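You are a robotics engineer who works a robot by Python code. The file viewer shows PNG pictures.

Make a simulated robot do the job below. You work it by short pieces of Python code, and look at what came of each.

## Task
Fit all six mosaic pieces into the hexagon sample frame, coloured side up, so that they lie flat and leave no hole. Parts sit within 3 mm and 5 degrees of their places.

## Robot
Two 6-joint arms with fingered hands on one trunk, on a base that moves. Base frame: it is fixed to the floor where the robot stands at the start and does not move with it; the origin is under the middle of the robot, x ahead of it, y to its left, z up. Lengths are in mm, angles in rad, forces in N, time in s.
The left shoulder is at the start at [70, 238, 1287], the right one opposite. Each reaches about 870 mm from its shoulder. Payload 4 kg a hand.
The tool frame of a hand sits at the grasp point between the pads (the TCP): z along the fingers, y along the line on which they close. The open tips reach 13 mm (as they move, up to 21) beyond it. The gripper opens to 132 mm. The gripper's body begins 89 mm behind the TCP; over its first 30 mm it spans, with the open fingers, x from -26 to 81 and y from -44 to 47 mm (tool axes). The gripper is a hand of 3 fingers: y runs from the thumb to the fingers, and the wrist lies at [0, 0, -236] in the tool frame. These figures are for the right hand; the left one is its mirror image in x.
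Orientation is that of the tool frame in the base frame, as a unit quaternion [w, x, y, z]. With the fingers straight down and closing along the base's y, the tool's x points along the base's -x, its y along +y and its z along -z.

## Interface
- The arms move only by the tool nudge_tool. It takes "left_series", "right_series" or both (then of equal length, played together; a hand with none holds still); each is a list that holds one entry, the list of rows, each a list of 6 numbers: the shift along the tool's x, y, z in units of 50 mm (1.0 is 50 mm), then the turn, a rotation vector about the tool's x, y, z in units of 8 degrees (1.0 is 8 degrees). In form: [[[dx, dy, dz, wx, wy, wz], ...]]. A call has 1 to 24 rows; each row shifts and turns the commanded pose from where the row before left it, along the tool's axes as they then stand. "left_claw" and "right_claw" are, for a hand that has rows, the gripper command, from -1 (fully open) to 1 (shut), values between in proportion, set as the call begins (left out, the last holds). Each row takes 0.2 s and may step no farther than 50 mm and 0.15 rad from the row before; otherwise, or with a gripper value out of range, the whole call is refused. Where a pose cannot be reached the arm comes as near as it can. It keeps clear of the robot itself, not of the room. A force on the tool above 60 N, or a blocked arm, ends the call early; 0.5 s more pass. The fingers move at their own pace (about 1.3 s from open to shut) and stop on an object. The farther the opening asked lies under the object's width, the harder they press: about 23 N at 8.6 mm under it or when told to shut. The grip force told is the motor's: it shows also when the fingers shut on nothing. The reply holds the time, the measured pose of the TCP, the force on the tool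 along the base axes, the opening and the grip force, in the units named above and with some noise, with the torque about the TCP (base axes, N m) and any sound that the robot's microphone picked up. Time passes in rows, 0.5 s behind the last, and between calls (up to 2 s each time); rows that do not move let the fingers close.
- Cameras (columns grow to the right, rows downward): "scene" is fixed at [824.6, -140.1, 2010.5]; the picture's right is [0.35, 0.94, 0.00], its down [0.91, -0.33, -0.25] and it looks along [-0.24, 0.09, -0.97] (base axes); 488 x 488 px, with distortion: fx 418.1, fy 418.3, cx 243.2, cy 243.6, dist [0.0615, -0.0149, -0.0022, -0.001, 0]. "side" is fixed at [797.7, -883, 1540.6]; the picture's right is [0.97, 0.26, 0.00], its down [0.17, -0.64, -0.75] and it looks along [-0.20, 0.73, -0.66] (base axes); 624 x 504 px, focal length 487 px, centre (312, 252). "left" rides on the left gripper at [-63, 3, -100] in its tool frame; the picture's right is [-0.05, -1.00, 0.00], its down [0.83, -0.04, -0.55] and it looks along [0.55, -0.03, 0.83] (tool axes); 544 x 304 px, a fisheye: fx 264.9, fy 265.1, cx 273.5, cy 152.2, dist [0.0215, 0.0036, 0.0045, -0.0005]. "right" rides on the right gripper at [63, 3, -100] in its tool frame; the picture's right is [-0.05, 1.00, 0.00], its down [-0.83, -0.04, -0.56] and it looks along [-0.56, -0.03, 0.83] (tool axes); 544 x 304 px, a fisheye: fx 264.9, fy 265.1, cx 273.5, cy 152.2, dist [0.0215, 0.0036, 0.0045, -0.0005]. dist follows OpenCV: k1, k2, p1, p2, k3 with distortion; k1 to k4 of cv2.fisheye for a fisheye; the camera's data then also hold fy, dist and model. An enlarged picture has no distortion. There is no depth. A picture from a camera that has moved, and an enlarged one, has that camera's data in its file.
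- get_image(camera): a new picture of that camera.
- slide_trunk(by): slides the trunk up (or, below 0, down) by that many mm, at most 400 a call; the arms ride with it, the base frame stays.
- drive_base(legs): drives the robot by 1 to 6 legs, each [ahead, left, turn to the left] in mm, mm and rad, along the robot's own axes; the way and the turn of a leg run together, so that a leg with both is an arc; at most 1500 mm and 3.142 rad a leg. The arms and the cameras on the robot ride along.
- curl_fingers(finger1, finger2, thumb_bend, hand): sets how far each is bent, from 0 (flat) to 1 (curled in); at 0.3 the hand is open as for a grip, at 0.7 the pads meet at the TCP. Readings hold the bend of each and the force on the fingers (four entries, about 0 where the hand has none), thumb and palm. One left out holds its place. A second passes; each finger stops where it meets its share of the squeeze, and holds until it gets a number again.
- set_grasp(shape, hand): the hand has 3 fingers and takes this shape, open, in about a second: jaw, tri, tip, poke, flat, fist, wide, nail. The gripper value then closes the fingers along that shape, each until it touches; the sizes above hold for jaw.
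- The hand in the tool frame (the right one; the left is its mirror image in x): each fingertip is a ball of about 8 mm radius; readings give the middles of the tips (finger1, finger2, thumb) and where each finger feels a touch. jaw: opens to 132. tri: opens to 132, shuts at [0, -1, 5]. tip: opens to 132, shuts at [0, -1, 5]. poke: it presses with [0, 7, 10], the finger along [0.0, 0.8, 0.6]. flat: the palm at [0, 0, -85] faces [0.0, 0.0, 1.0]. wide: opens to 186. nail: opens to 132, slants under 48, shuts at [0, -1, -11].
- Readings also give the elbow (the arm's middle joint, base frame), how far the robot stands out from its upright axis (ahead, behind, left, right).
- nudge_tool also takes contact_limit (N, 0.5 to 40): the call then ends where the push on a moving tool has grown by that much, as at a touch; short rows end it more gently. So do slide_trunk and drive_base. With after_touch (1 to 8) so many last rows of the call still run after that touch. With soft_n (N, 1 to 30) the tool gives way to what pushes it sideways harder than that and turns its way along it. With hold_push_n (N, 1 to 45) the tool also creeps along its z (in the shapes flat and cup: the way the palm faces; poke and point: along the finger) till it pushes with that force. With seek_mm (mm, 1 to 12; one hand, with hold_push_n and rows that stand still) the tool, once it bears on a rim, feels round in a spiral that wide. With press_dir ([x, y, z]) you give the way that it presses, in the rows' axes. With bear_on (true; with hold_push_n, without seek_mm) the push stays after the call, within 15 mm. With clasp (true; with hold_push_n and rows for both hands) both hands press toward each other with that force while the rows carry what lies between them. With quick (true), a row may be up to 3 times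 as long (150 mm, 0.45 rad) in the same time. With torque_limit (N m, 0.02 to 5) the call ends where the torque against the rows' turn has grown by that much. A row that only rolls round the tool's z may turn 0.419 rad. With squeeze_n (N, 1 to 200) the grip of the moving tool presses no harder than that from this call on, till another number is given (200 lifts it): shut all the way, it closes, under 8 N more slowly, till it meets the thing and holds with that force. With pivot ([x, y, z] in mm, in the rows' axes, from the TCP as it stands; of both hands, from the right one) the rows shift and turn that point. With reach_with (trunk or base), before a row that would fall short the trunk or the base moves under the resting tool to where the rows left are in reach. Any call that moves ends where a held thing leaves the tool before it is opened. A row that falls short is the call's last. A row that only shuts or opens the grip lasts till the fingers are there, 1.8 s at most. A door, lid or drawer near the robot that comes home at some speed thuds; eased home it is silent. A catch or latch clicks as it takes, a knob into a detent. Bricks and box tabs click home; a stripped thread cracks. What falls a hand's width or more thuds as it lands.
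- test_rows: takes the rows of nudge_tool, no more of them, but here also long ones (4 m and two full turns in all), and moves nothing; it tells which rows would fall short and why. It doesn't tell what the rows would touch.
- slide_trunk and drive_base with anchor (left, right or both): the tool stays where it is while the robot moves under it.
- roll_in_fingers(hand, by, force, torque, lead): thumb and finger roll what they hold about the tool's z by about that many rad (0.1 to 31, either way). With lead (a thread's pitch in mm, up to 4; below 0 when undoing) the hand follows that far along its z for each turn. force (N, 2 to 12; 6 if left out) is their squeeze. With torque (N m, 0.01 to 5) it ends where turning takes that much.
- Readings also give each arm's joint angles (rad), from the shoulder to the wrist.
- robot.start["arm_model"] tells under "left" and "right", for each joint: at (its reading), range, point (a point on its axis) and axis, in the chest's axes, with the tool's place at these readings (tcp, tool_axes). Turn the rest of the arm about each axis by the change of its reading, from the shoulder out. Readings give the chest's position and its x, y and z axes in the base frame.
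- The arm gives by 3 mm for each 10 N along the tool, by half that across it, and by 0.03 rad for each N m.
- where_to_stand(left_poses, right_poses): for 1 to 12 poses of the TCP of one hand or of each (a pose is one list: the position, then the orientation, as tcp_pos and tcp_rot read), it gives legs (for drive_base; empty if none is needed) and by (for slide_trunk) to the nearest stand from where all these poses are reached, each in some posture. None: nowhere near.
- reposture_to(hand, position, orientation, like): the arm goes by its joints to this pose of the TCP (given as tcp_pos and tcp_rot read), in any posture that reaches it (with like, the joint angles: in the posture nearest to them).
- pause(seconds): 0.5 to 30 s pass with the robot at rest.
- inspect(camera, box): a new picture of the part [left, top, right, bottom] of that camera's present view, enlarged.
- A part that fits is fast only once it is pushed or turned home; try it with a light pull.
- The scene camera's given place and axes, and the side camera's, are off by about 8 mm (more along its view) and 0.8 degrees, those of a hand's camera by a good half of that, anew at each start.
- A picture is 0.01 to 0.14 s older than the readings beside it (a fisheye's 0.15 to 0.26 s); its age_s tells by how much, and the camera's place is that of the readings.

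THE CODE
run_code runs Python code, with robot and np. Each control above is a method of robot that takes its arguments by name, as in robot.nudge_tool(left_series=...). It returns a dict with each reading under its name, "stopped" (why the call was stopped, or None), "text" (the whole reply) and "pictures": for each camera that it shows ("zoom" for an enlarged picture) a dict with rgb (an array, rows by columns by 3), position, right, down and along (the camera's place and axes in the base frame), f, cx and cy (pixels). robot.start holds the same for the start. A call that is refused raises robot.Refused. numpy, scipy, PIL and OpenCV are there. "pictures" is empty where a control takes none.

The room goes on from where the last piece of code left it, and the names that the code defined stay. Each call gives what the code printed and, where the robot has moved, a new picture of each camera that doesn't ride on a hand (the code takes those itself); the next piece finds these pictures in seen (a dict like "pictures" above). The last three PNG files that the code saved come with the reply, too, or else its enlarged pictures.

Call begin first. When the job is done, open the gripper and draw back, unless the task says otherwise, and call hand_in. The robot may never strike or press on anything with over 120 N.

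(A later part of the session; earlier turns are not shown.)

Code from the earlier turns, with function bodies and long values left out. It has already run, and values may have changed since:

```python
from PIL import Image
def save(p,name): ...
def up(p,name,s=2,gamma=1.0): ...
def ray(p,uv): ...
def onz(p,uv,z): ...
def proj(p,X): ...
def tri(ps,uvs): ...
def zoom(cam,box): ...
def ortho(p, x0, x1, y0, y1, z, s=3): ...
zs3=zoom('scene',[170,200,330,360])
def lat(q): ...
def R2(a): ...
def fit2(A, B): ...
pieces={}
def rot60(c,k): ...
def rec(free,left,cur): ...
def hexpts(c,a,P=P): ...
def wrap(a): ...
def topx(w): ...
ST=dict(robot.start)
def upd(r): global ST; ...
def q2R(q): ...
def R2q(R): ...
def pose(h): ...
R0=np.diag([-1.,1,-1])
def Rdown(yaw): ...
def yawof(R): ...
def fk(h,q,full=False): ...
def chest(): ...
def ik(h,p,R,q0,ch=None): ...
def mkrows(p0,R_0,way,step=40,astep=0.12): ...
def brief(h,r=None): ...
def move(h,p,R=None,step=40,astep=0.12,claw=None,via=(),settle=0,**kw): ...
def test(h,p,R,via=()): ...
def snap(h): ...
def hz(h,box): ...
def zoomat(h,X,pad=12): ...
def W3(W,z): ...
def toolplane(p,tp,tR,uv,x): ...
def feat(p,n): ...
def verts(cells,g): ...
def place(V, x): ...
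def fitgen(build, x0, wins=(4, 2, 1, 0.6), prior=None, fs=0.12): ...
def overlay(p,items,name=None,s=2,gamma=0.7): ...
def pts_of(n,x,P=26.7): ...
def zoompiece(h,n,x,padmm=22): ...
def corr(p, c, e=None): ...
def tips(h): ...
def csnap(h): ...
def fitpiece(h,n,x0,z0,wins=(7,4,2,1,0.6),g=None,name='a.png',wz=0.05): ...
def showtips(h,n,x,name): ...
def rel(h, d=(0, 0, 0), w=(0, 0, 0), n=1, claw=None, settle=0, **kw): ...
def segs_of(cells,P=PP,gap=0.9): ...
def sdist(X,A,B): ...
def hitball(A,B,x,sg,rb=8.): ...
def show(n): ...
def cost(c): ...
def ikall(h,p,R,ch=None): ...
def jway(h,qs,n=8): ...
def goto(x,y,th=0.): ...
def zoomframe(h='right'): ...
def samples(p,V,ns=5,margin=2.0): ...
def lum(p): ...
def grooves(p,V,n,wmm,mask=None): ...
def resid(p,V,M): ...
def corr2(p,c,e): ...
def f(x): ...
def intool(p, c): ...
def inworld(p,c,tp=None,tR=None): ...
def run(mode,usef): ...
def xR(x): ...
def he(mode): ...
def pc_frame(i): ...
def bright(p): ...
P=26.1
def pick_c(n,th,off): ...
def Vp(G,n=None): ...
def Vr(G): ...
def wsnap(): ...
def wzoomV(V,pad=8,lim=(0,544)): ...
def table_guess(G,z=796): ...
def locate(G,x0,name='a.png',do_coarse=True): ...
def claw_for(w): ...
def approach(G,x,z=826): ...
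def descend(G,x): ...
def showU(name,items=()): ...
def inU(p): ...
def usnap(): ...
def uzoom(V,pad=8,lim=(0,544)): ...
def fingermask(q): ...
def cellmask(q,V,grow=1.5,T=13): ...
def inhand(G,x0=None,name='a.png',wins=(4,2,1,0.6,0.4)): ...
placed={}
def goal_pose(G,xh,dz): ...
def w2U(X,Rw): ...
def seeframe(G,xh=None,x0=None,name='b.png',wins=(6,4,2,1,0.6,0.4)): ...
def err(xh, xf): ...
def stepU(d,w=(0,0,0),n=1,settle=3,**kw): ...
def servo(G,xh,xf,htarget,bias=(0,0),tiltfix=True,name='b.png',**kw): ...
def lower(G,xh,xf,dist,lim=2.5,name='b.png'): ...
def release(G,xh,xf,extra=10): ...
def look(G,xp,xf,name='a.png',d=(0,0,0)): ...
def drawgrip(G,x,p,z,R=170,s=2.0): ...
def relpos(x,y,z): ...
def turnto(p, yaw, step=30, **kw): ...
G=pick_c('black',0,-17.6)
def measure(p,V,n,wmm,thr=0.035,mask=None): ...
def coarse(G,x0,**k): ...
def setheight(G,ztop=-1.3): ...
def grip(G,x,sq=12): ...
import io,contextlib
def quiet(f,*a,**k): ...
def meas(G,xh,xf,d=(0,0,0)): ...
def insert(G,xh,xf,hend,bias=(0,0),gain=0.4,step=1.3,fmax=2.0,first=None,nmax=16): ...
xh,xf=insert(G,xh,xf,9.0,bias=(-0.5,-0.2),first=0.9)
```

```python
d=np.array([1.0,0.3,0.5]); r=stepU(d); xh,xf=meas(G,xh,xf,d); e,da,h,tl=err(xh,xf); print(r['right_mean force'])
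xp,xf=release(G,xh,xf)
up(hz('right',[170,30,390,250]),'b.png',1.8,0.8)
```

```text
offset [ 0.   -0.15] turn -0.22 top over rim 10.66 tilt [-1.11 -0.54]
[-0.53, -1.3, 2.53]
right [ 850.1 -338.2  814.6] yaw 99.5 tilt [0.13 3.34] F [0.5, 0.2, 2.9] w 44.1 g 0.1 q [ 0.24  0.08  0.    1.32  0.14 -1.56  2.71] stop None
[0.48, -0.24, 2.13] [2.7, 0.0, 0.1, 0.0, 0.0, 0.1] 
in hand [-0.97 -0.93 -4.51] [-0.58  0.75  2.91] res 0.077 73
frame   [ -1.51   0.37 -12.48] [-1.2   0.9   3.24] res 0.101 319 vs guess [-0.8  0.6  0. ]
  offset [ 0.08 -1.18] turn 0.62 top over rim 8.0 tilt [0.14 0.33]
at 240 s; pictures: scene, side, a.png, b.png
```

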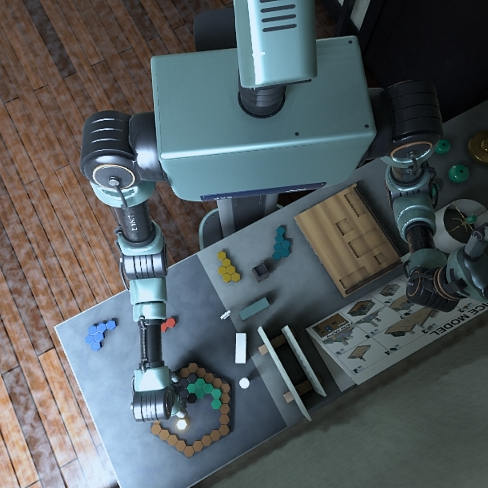

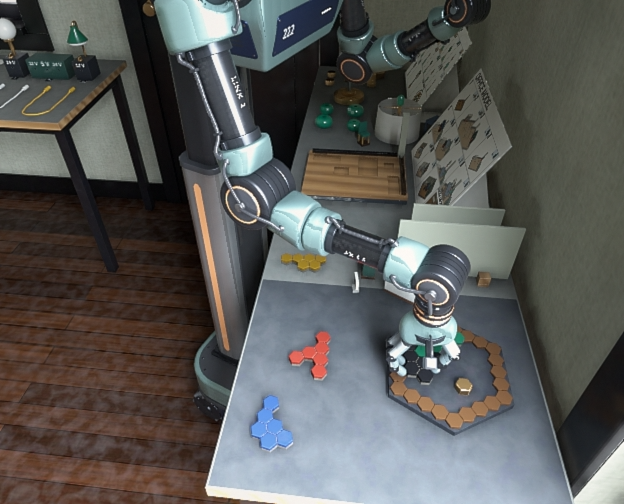

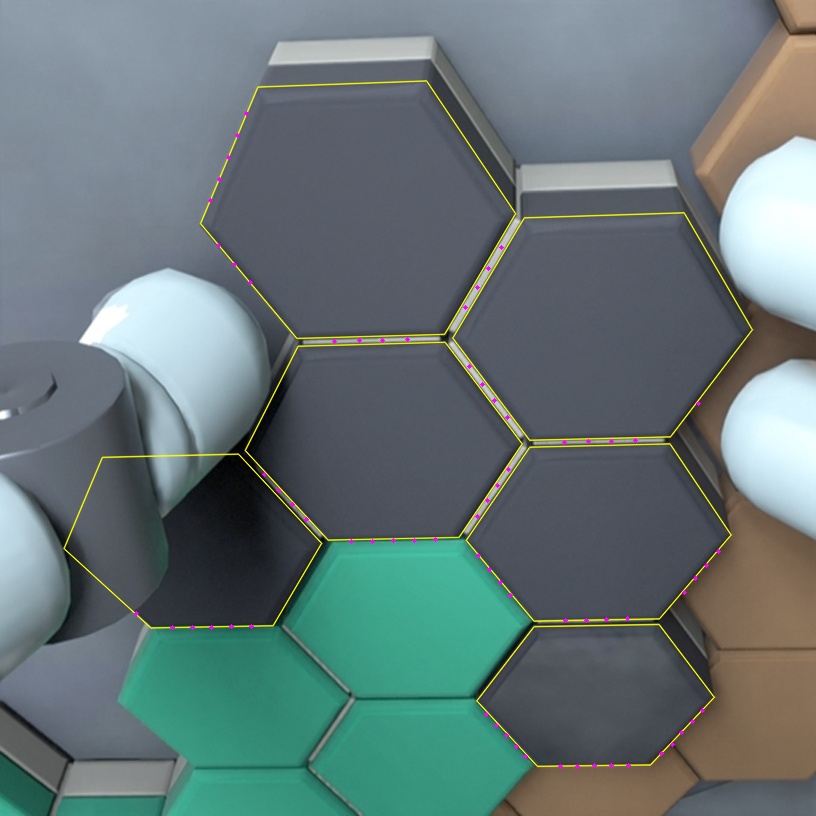

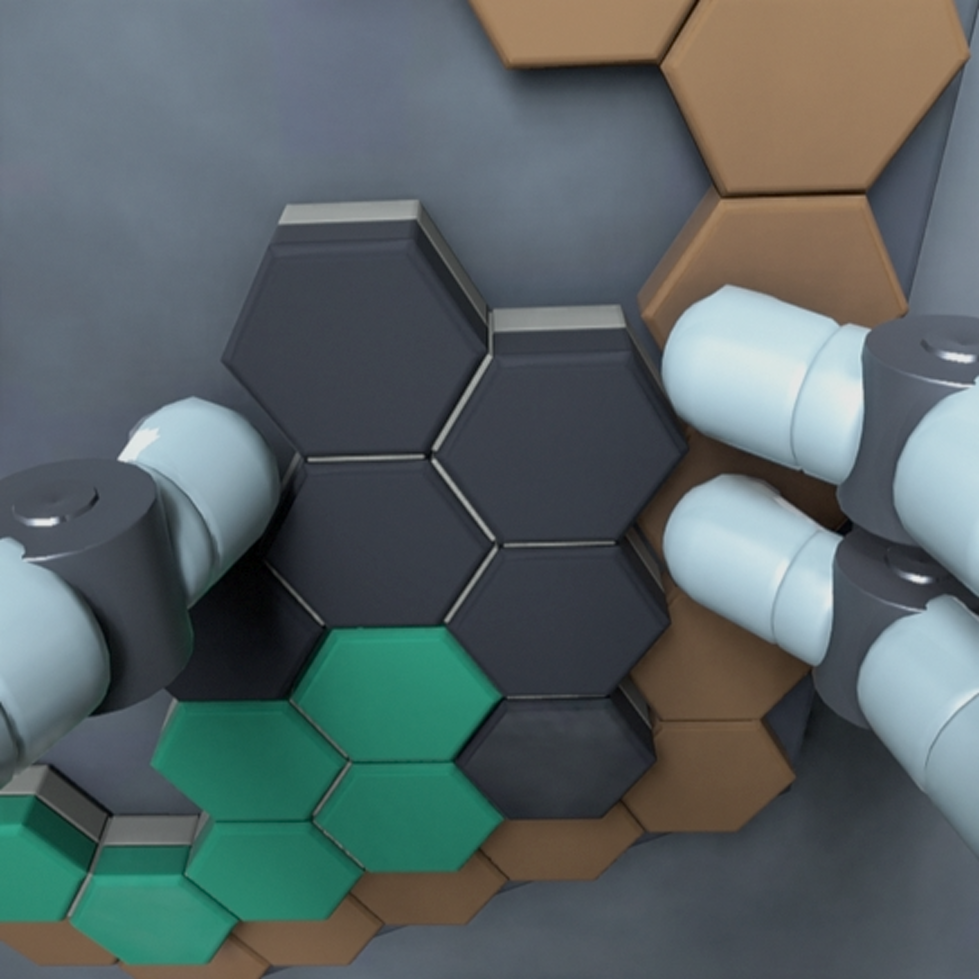

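```python
def reframe(G,xp=None,name=None):
    xf=seeframe(G,None if xp is None else xp,None,name=name,wins=(5,3,2,1,0.5))
    x0=xf.copy(); x0[:3]+=xR(xf)[:,2]*7.9
    xp=inhand(G,x0,name='a.png',wins=(3,2,1,0.6,0.4)); err(xp,xf); return xp,xf
r=stepU((0,0,0.3),np.radians([4,3.0,0]),n=2); print(r['right_mean force'],r['right_finger forces'])
r=stepU((0.8,8,0),n=8,settle=0,contact_limit=2.0); r=rel('right',n=3); print(r['right_mean force'],r['right_finger forces'])
x0=xp.copy(); x0[1]-=4
xp,xf=reframe(G,x0)
```

```text
[-0.27, 0.43, -0.46] [0.0, 0.0, 0.0, 0.0, 0.0, 0.0]
STOPPED stopped in row 8 (right hand): the force on the tool changed by as much as was asked; the commanded pose now l
[3.32, -0.12, 0.13] [0.0, 0.0, 0.0, 0.1, 3.7, 0.0]
frame   [ -1.08  -6.46 -12.1 ] [-1.48 -2.8   0.28] res 0.103 303 vs guess [-1.  -2.5  1.5]
in hand [-1.03 -5.3  -4.05] [-1.28 -3.28 -0.05] res 0.043 66
  offset [0.01 0.77] turn 0.19 top over rim 8.09 tilt [0.49 0.32]
at 245 s; pictures: scene, side, a.png
```

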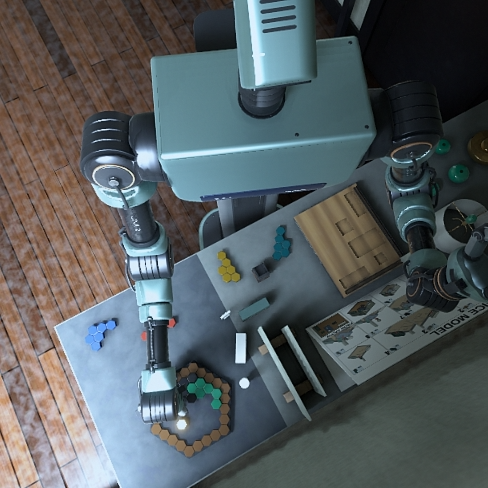

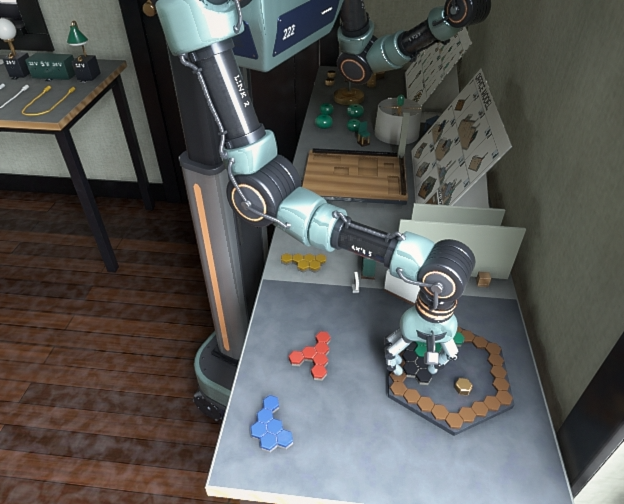

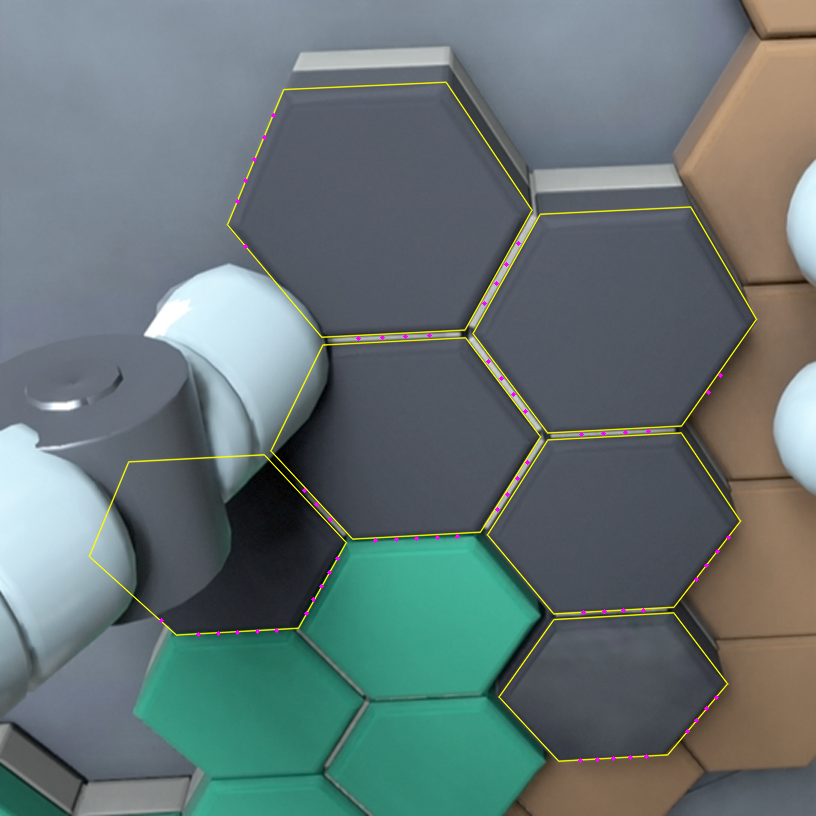

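```python
placed['black']=True
stepU((0,-5,0),settle=0); p0,Rc=pose('right'); r=move('right',[p0[0],p0[1],885],Rc,step=20)
pieces['teal']['W']=lat(pieces['teal']['cc'])*P@R2(np.radians(-30)).T+[566,70]
G=pick_c('teal',240,-4.4); x0=table_guess(G); yaw=x0[3]+G['th']; print(x0,np.degrees(wrap(yaw)))
turnto(relpos(350,-340,900),yaw+np.radians(-14),claw=claw_for(56)); brief('right')
def goto(x,y,th=0.):
    bx,by,bh=ST['robot x, y, heading']; legs=[]
    if abs(th)<abs(bh) and abs(th-bh)>0.02: legs.append([0.,0.,float(th-bh)]); bh=th
    d=R2(bh).T@np.array([x-bx,y-by]); legs.append([float(d[0]),float(d[1]),0.])
    if abs(th-bh)>0.02: legs.append([0.,0.,float(th-bh)])
    r=upd(robot.drive_base(legs=legs)); print('base',r['robot x, y, heading'],r['stopped']); return r
goto(230,25); goto(200,400); brief('right')
r=move('right',[x0[0]-20*np.cos(yaw),x0[1]-20*np.sin(yaw),880],Rdown(yaw),settle=3); brief('right')
xg,zg=locate(G,x0); showU('b.png')
```

```text
[560.4496062   86.45360574 796.           1.57079633] -29.999999999999964
right [ 690.1 -380.3  899.6] yaw -43.9 tilt [-0.21  0.09] F [-0.3, -0.2, 0.0] w 55.8 g 0.2 q [-0.24  0.51  0.    2.03  0.5  -1.74 -0.83] stop None
base [228.2, 24.5, 0.001] None
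base [198.3, 395.4, 0.007] None
right [547.1  59.3 900.4] yaw -29.7 tilt [-0.11  0.03] F [-0.2, -0.2, 0.0] w 55.9 g 0.0 q [-0.24  0.51  0.    2.03  0.51 -1.74 -0.82] stop None
right [542.5  97.  880.1] yaw -29.7 tilt [-0.22  0.06] F [-0.9, -1.2, -0.2] w 55.9 g 0.1 q [-0.25  0.31  0.    2.02  0.3  -1.76 -0.91] stop None
teal [560.53  85.81 795.94] 90.47 res 0.061 132
at 261 s; pictures: scene, side, a.png, b.png
```

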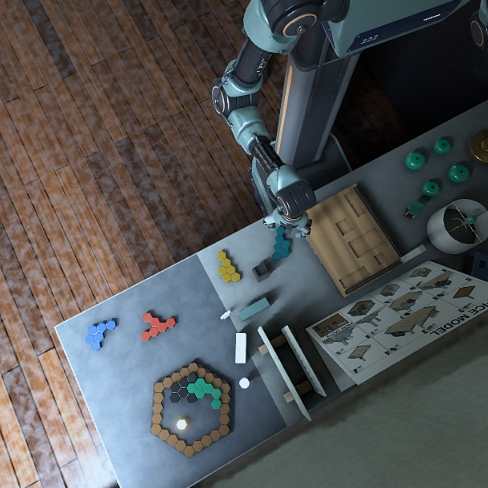

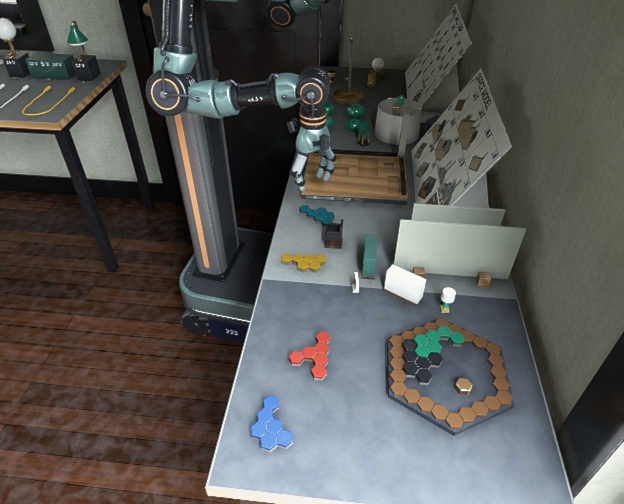

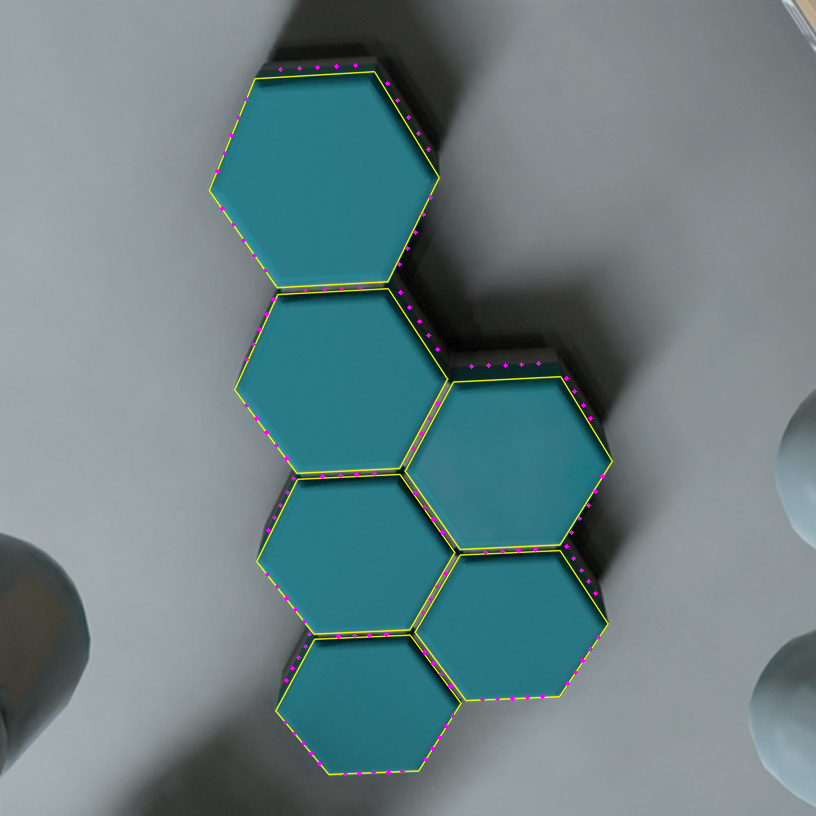

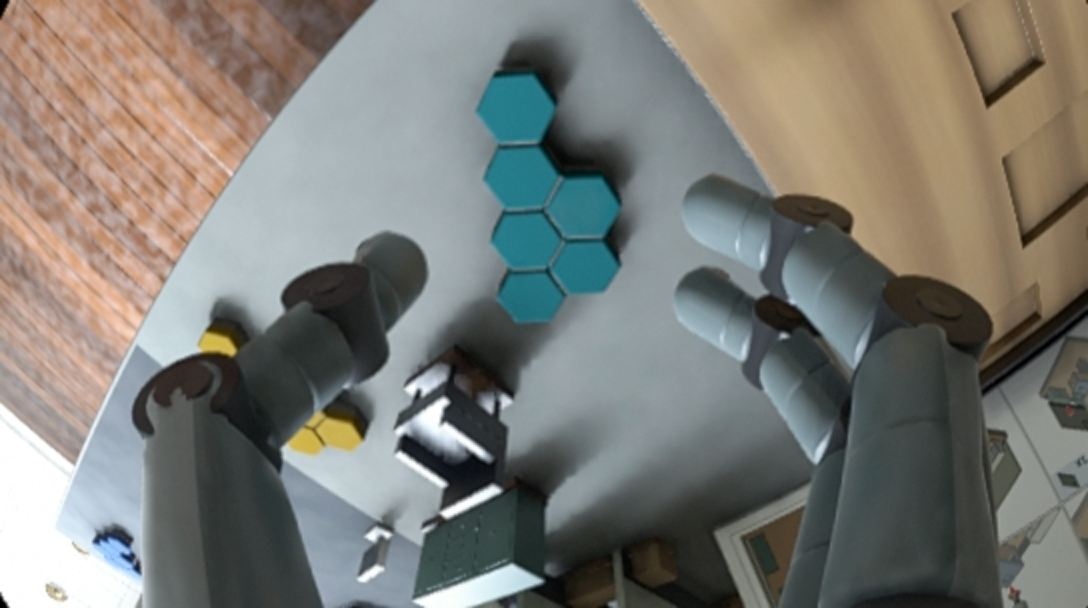

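```python
xg2,zg2=approach(G,xg)
if np.linalg.norm((xg2-xg)[:2])<4:
    r=descend(G,xg2)
    if pose('right')[0][2]<797.5:
        x=setheight(G,-1.0); xh=grip(G,x,sq=14); up(zoom('side',[270,165,370,245]),'c.png',1.5,0.7)
```

```text
right [561.1  86.1 825.6] yaw -30.0 tilt [ 0.08 -0.14] F [0.1, -0.5, -0.3] w 55.9 g 0.0 q [-0.2   0.27  0.    1.81  0.26 -1.6  -0.98] stop None
teal [560.73  87.28 796.1 ] 90.33 res 0.079 132
shift [0.2 1.5 0.2] -0.1
STOPPED stopped in row 10 (right hand): the force on the tool changed by as much as was asked; the commanded pose now 
right [561.6  85.5 794.6] yaw -29.4 tilt [0.2 0.3] F [-0.1, 0.0, 0.3] w 55.9 g 0.1 q [-0.19  0.25  0.    1.7   0.25 -1.5  -1.02] stop stopped in row 10 (right hand): the force on the tool changed by as much as was asked; the commanded pose now lies on the row's line, as far along as the tool got
[[12.1, 36.3, 4.6], [-11.6, 35.0, 5.2], [-0.2, -37.0, 3.9]] [0.2, 0.0, 0.1, 0.0, 0.0, 0.1]
in hand [-0.94  0.34  1.86] [-0.14 -0.68  0.1 ] res 0.09 130
in hand [ 0.31  0.14 -0.4 ] [-0.16 -0.67  0.09] res 0.084 131
in hand [ 0.21 -0.38 -1.35] [ 0.37 -0.64  0.05] res 0.082 131
right [560.5  85.8 796.5] yaw -30.0 tilt [0.2 0.3] F [0.0, 1.6, 0.0] w 36.0 g 9.7 q [-0.19  0.25  0.    1.71  0.25 -1.52 -1.  ] stop None
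[[12.1, 24.5, 5.3], [-12.1, 26.3, 4.0], [-0.2, -26.9, 4.1]] [3.9, 4.6, 0.1, 0.0, 8.3, 0.0]
in hand [-0.24 -0.52 -1.3 ] [-0.84 -0.4  -0.08] res 0.067 107
right [561.2  85.8 822.2] yaw -30.0 tilt [0.2 0.3] F [0.4, 0.5, -0.6] w 35.8 g 14.5 q [-0.2   0.27  0.    1.79  0.27 -1.58 -0.98] stop None
[[12.1, 24.5, 5.3], [-12.1, 26.3, 4.0], [0.3, -26.2, 4.0]] [6.2, 6.3, 0.0, 0.0, 11.9, 0.1] [0.01, 0.02, -0.8]
in hand [-0.29 -0.4  -1.25] [-1.08 -0.89  0.1 ] res 0.082 106
at 271 s; pictures: scene, side, a.png, c.png
```

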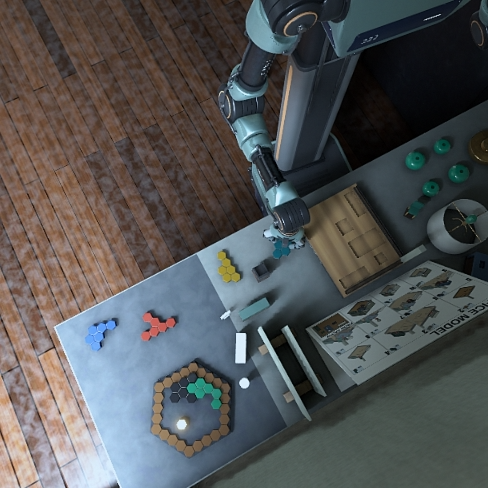

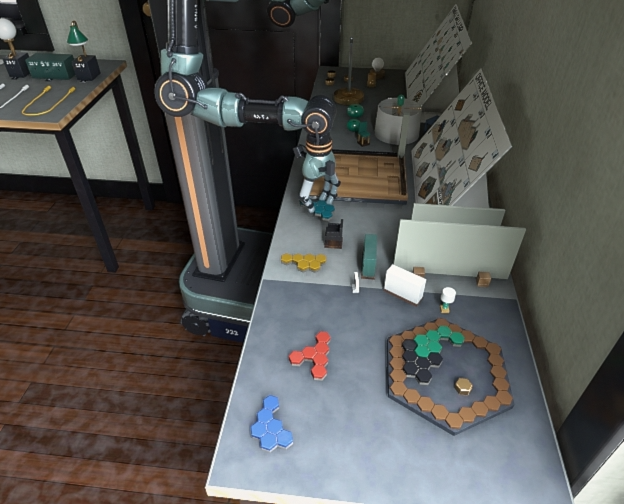

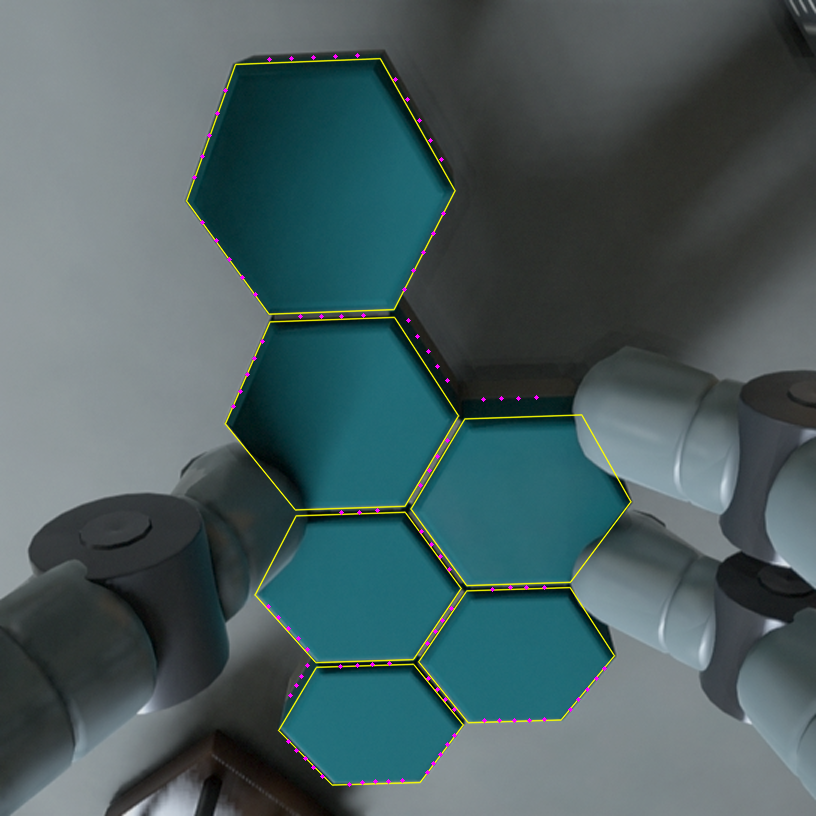

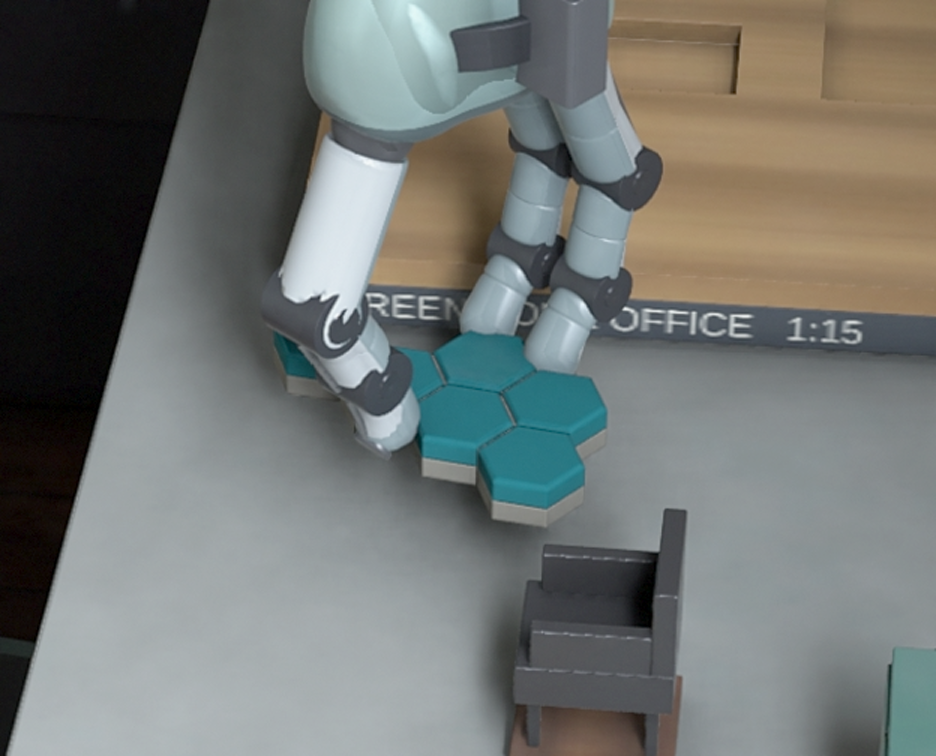

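```python
def hover(G,xh,hlist=(30,25)):
    p,R=goal_pose(G,xh,50); print(p.round(1),np.degrees(yawof(R)).round(1),ikall('right',p,R)[1].round(2))
    turnto([p[0],p[1],880],yawof(R),step=20,astep=0.1); r=move('right',p,R,step=15,settle=3); brief('right')
    xh=inhand(G,xh,wins=(2,1,0.6,0.4)); xf=seeframe(G,xh); e,*_=err(xh,xf)
    assert np.linalg.norm(e)<8
    for h in hlist:
        e,da,h0,tl=quiet(err,xh,xf); g=0.9 if h==hlist[0] else 0.5
        d=-g*e+xR(xf)[:,2]*(h-h0); w=np.r_[tl[:2]*0.6*g,-da*g]
        stepU(d,w,n=int(np.linalg.norm(d)//8)+1); xh,xf=meas(G,xh,xf,d); err(xh,xf)
    xf=seeframe(G,xh,xf,wins=(1,0.5))
    return xh,xf
p0,Rc=pose('right'); move('right',[p0[0],p0[1],900],None,step=20); move('right',relpos(360,-340,905),None,step=20)
goto(200,20); goto(460,20)
xh,xf=hover(G,xh)
```

```text
base [205.9, 19.6, 0.008] None
base [459.8, 17.2, 0.011] None
[ 936.8 -268.   853. ] -20.5 [ 0.2   0.14  0.    1.48  0.14 -1.68 -1.22]
right [ 936.1 -267.6  854.1] yaw -20.4 tilt [ 0.09 -0.13] F [0.6, -0.4, -1.4] w 35.8 g 13.6 q [ 0.18  0.14  0.    1.5   0.14 -1.68 -1.22] stop None
in hand [-0.2  -0.48 -1.55] [-0.9   0.39  0.2 ] res 0.037 103
frame   [ -1.07  -1.33 -51.22] [-1.19  0.43  0.14] res 0.148 205 vs guess [-1.5 -0.9  1.2]
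  offset [0.74 1.22] turn 0.29 top over rim 49.66 tilt [ 0.04 -0.06]
  offset [-0.16 -0.56] turn -0.21 top over rim 29.77 tilt [ 0.08 -0.  ]
  offset [-0.53 -0.6 ] turn -0.23 top over rim 24.53 tilt [-0.03 -0.14]
frame   [  0.31   0.27 -26.07] [-0.71  0.33  0.02] res 0.091 210 vs guess [-0.  0. -0.]
at 284 s; pictures: scene, side, a.png, b.png
```

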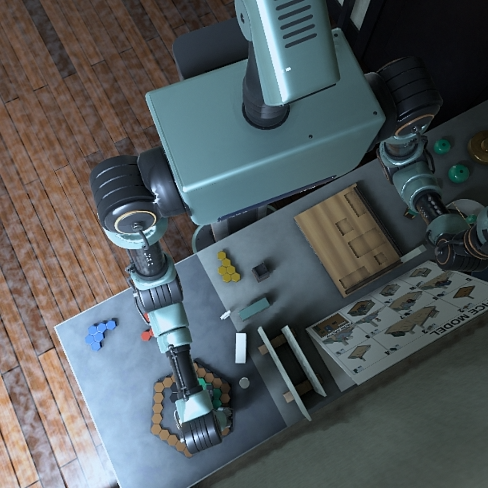

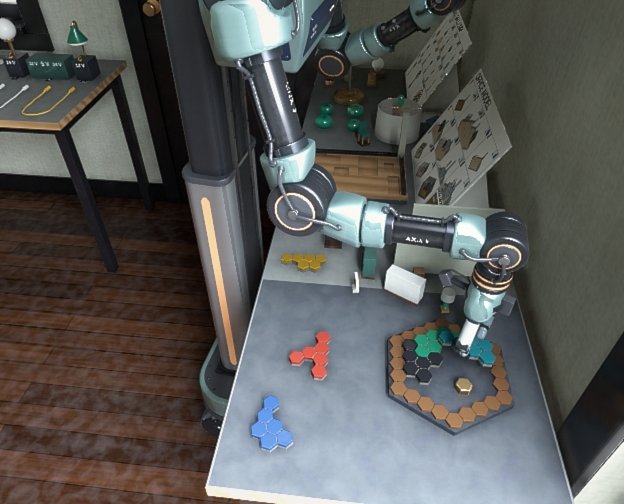

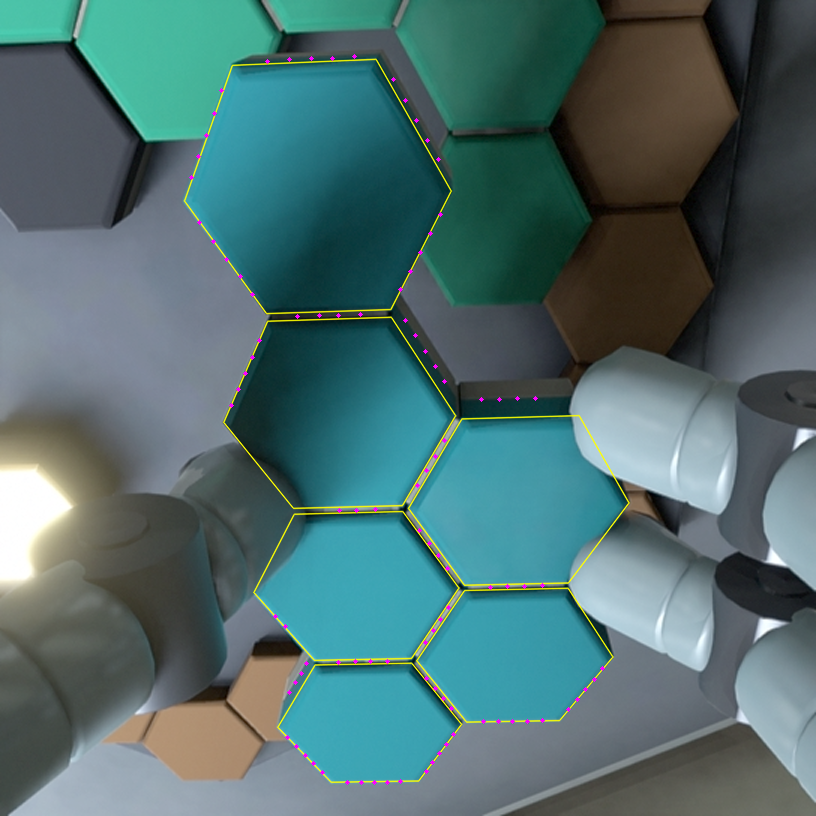

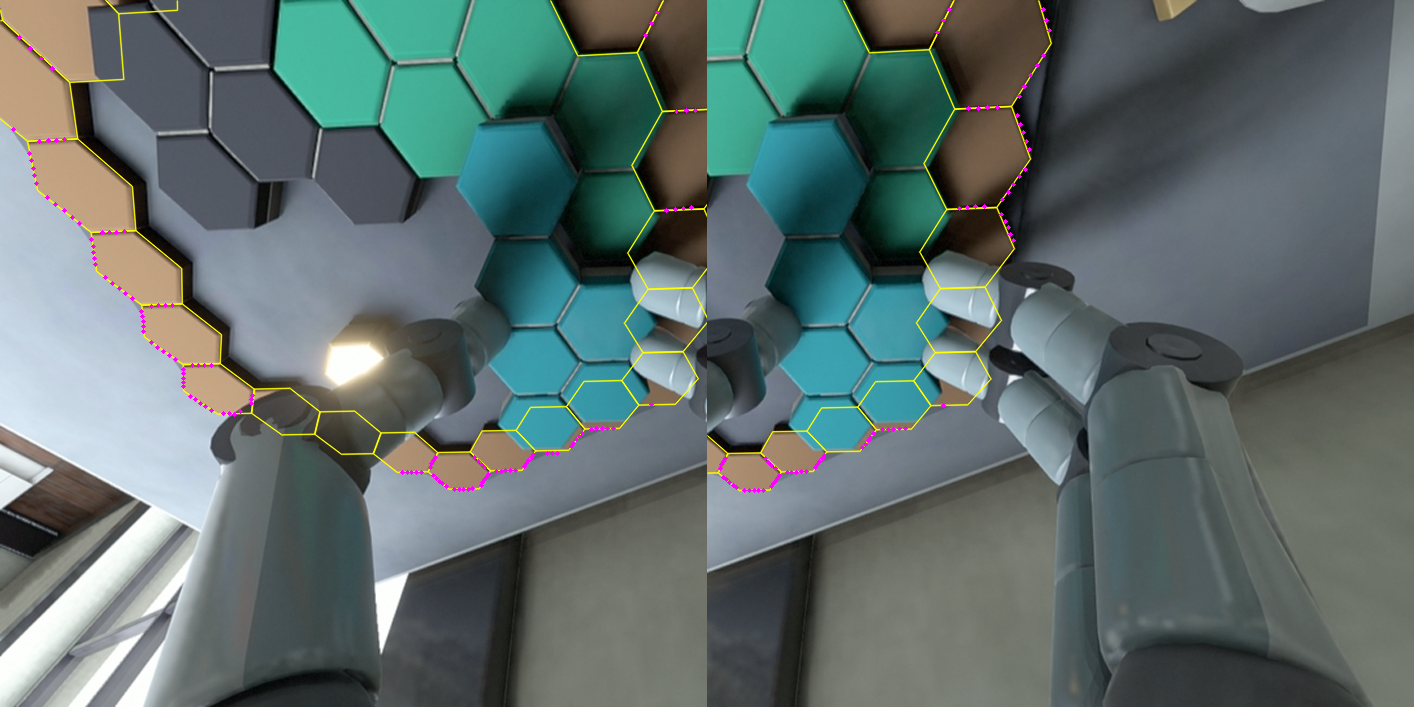

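```python
xh,xf=insert(G,xh,xf,10.5,bias=(-0.2,-0.1),first=0.6)
up(hz('right',[170,0,400,230]),'a.png',1.8,0.8)
```

```text
off -0.58  0.09 turn -0.25 h 23.58 tilt -0.05 -0.02 F [ 0.2 -0.  -0.6] hand [-0.2 -0.5 -1.6] [0.3 0.1] frz -25.2 
off  0.31 -0.48 turn -0.24 h 22.50 tilt -0.03 -0.04 F [ 0.1 -0.1 -0.5] hand [-0.2 -0.5 -1.6] [0.3 0.1] frz -24.1 
off  0.09  0.36 turn -0.28 h 21.02 tilt  0.02  0.04 F [-0.1 -0.2 -0.8] hand [-0.1 -0.5 -1.7] [0.2 0. ] frz -22.7 
off  0.04  0.27 turn -0.28 h 21.03 tilt  0.02  0.00 F [ 0.  -0.  -0.9] hand [-0.2 -0.5 -1.6] [0.2 0. ] frz -22.7 
off -0.28  0.06 turn -0.26 h 18.54 tilt -0.07  0.07 F [ 0.1 -0.1 -0.8] hand [-0.1 -0.5 -1.7] [ 0.3 -0. ] frz -20.2 
off -0.40  0.40 turn -0.25 h 17.36 tilt -0.11  0.04 F [-0.  -0.  -0.5] hand [-0.1 -0.5 -1.7] [0.4 0. ] frz -19.0 
off -0.52 -0.10 turn -0.30 h 16.15 tilt -0.09  0.04 F [ 0.5  0.4 -0.7] hand [-0.1 -0.5 -1.7] [0.3 0. ] frz -17.9 
off  0.29  0.20 turn -0.24 h 15.06 tilt -0.17 -0.02 F [-0.3 -0.1 -0.9] hand [-0.1 -0.5 -1.7] [0.4 0.1] frz -16.7 
off  0.05 -0.29 turn -0.25 h 13.76 tilt -0.18 -0.06 F [-0.1  0.1 -0.9] hand [-0.1 -0.5 -1.6] [0.4 0.1] frz -15.4 
off  0.04 -0.01 turn -0.20 h 12.45 tilt -0.26  0.05 F [-0.2 -0.4 -1.2] hand [-0.1 -0.5 -1.8] [ 0.5 -0. ] frz -14.2 
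off -0.37 -0.06 turn -0.19 h 10.89 tilt -0.26  0.11 F [ 0.1  0.5 -0.7] hand [-0.  -0.5 -1.9] [ 0.5 -0.1] frz -12.8 
off  0.45  0.12 turn -0.13 h 10.25 tilt -0.47  0.11 F [ 0.1 -0.2  0.8] hand [-0.1 -0.6 -1.9] [ 0.7 -0.1] frz -12.1
at 299 s; pictures: scene, side, a.png
```

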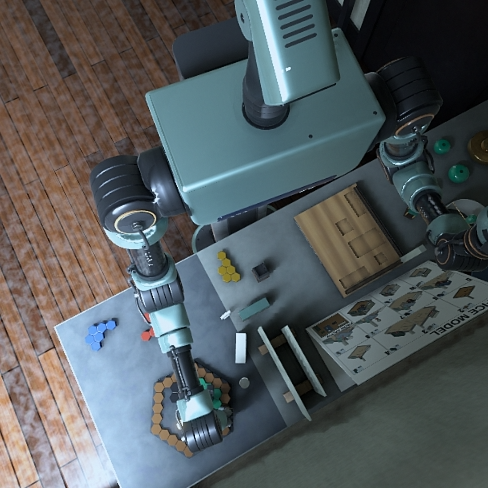

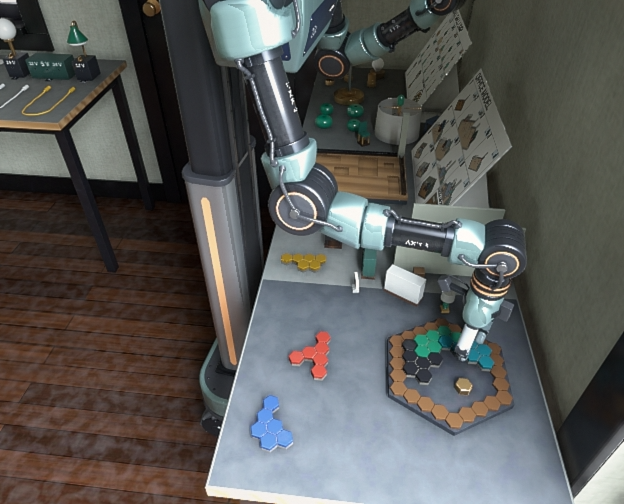

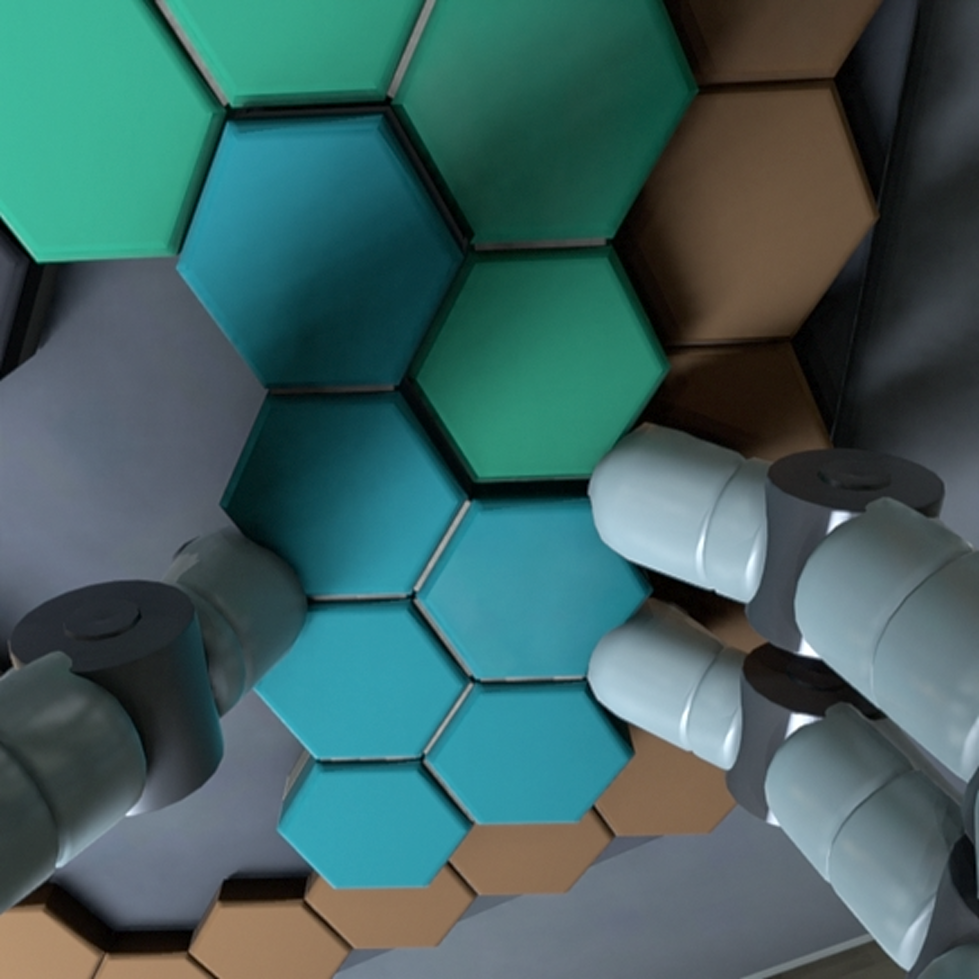

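```python
xp,xf=release(G,xh,xf)
```

```text
right [ 936.2 -268.   814.6] yaw -21.0 tilt [-0.02 -0.11] F [0.5, 0.3, 0.8] w 45.7 g 0.1 q [ 0.19  0.13  0.    1.37  0.12 -1.56 -1.22] stop None
[-0.05, -0.32, 0.69] [0.4, 0.4, 0.1, 0.0, 0.1, 0.0] 
in hand [-0.28 -1.2  -4.36] [-1.11  0.48 -0.38] res 0.045 104
frame   [ -0.42  -0.75 -12.1 ] [-0.74  0.23  0.06] res 0.068 224 vs guess [ 0.1 -0.1  0. ]
  offset [ 0.14 -0.42] turn -0.38 top over rim 7.73 tilt [-0.25  0.45]
at 301 s; pictures: scene, side, a.png
```

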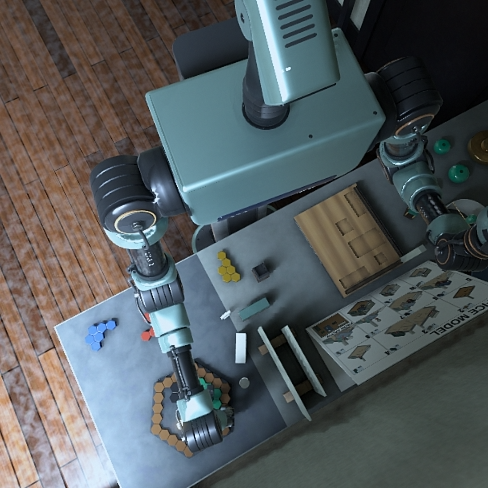

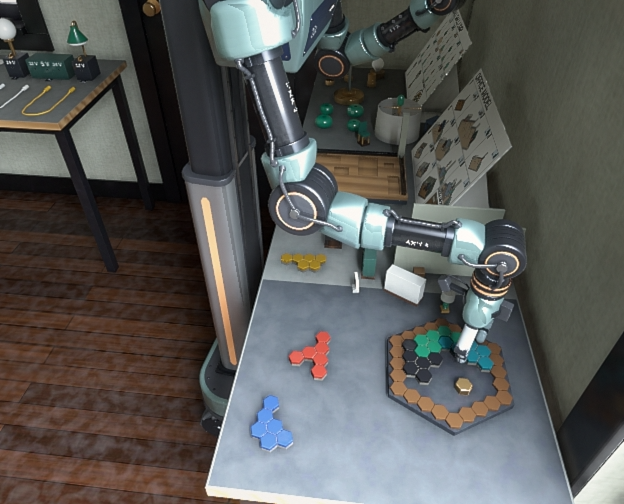

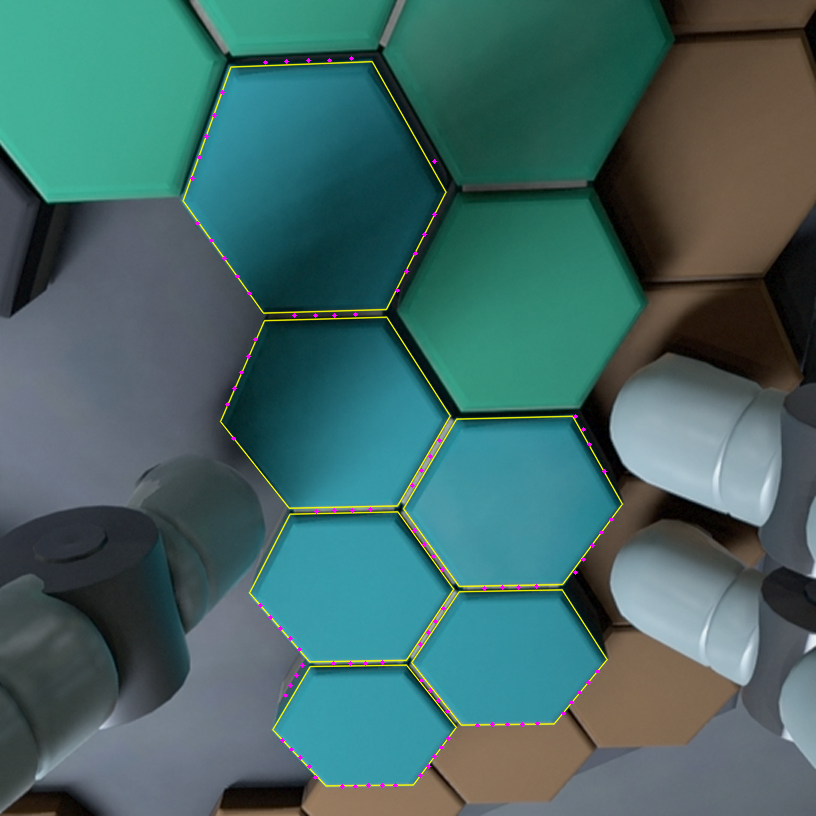

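```python
r=stepU((0,0,0.3),np.radians([3.5,0,0]),n=2); print(r['right_mean force'],r['right_finger forces'])
r=stepU((0.3,8,0),n=8,settle=0,contact_limit=2.0); r=rel('right',n=3); print(r['right_mean force'],r['right_finger forces'])
x0=xp.copy(); x0[1]-=5
xp,xf=reframe(G,x0)
placed['teal']=True
stepU((0,-5,0),settle=0); p0,Rc=pose('right'); r=move('right',[p0[0],p0[1],885],Rc,step=20)
G=pick_c('yellow',180,4.4); x0=table_guess(G); yaw=x0[3]+G['th']; print(x0,np.degrees(wrap(yaw)))
Image.fromarray(drawgrip(G,x0,zs3,806,130,3)).save('b.png')
```

```text
[-0.22, 0.26, 0.09] [0.0, 0.0, 0.0, 0.0, 0.1, 0.0]
STOPPED stopped in row 8 (right hand): the force on the tool changed by as much as was asked; the commanded pose now l
[-0.49, -1.99, 0.11] [0.0, 0.0, 0.1, 0.1, 2.7, 0.0]
frame   [ 1.000e-02 -7.180e+00 -1.218e+01] [-0.76 -3.14 -0.06] res 0.085 234 vs guess [-0.7 -1.6  1.9]
in hand [-0.12 -5.98 -4.69] [-0.86 -2.76 -0.68] res 0.033 99
  offset [-0.12  0.79] turn -0.1 top over rim 7.55 tilt [-0.38  0.61]
[ 5.78226182e+02 -1.04973362e+02  7.96000000e+02  2.18275414e-01] -167.49374000743927
at 307 s; pictures: scene, side, a.png, b.png
```

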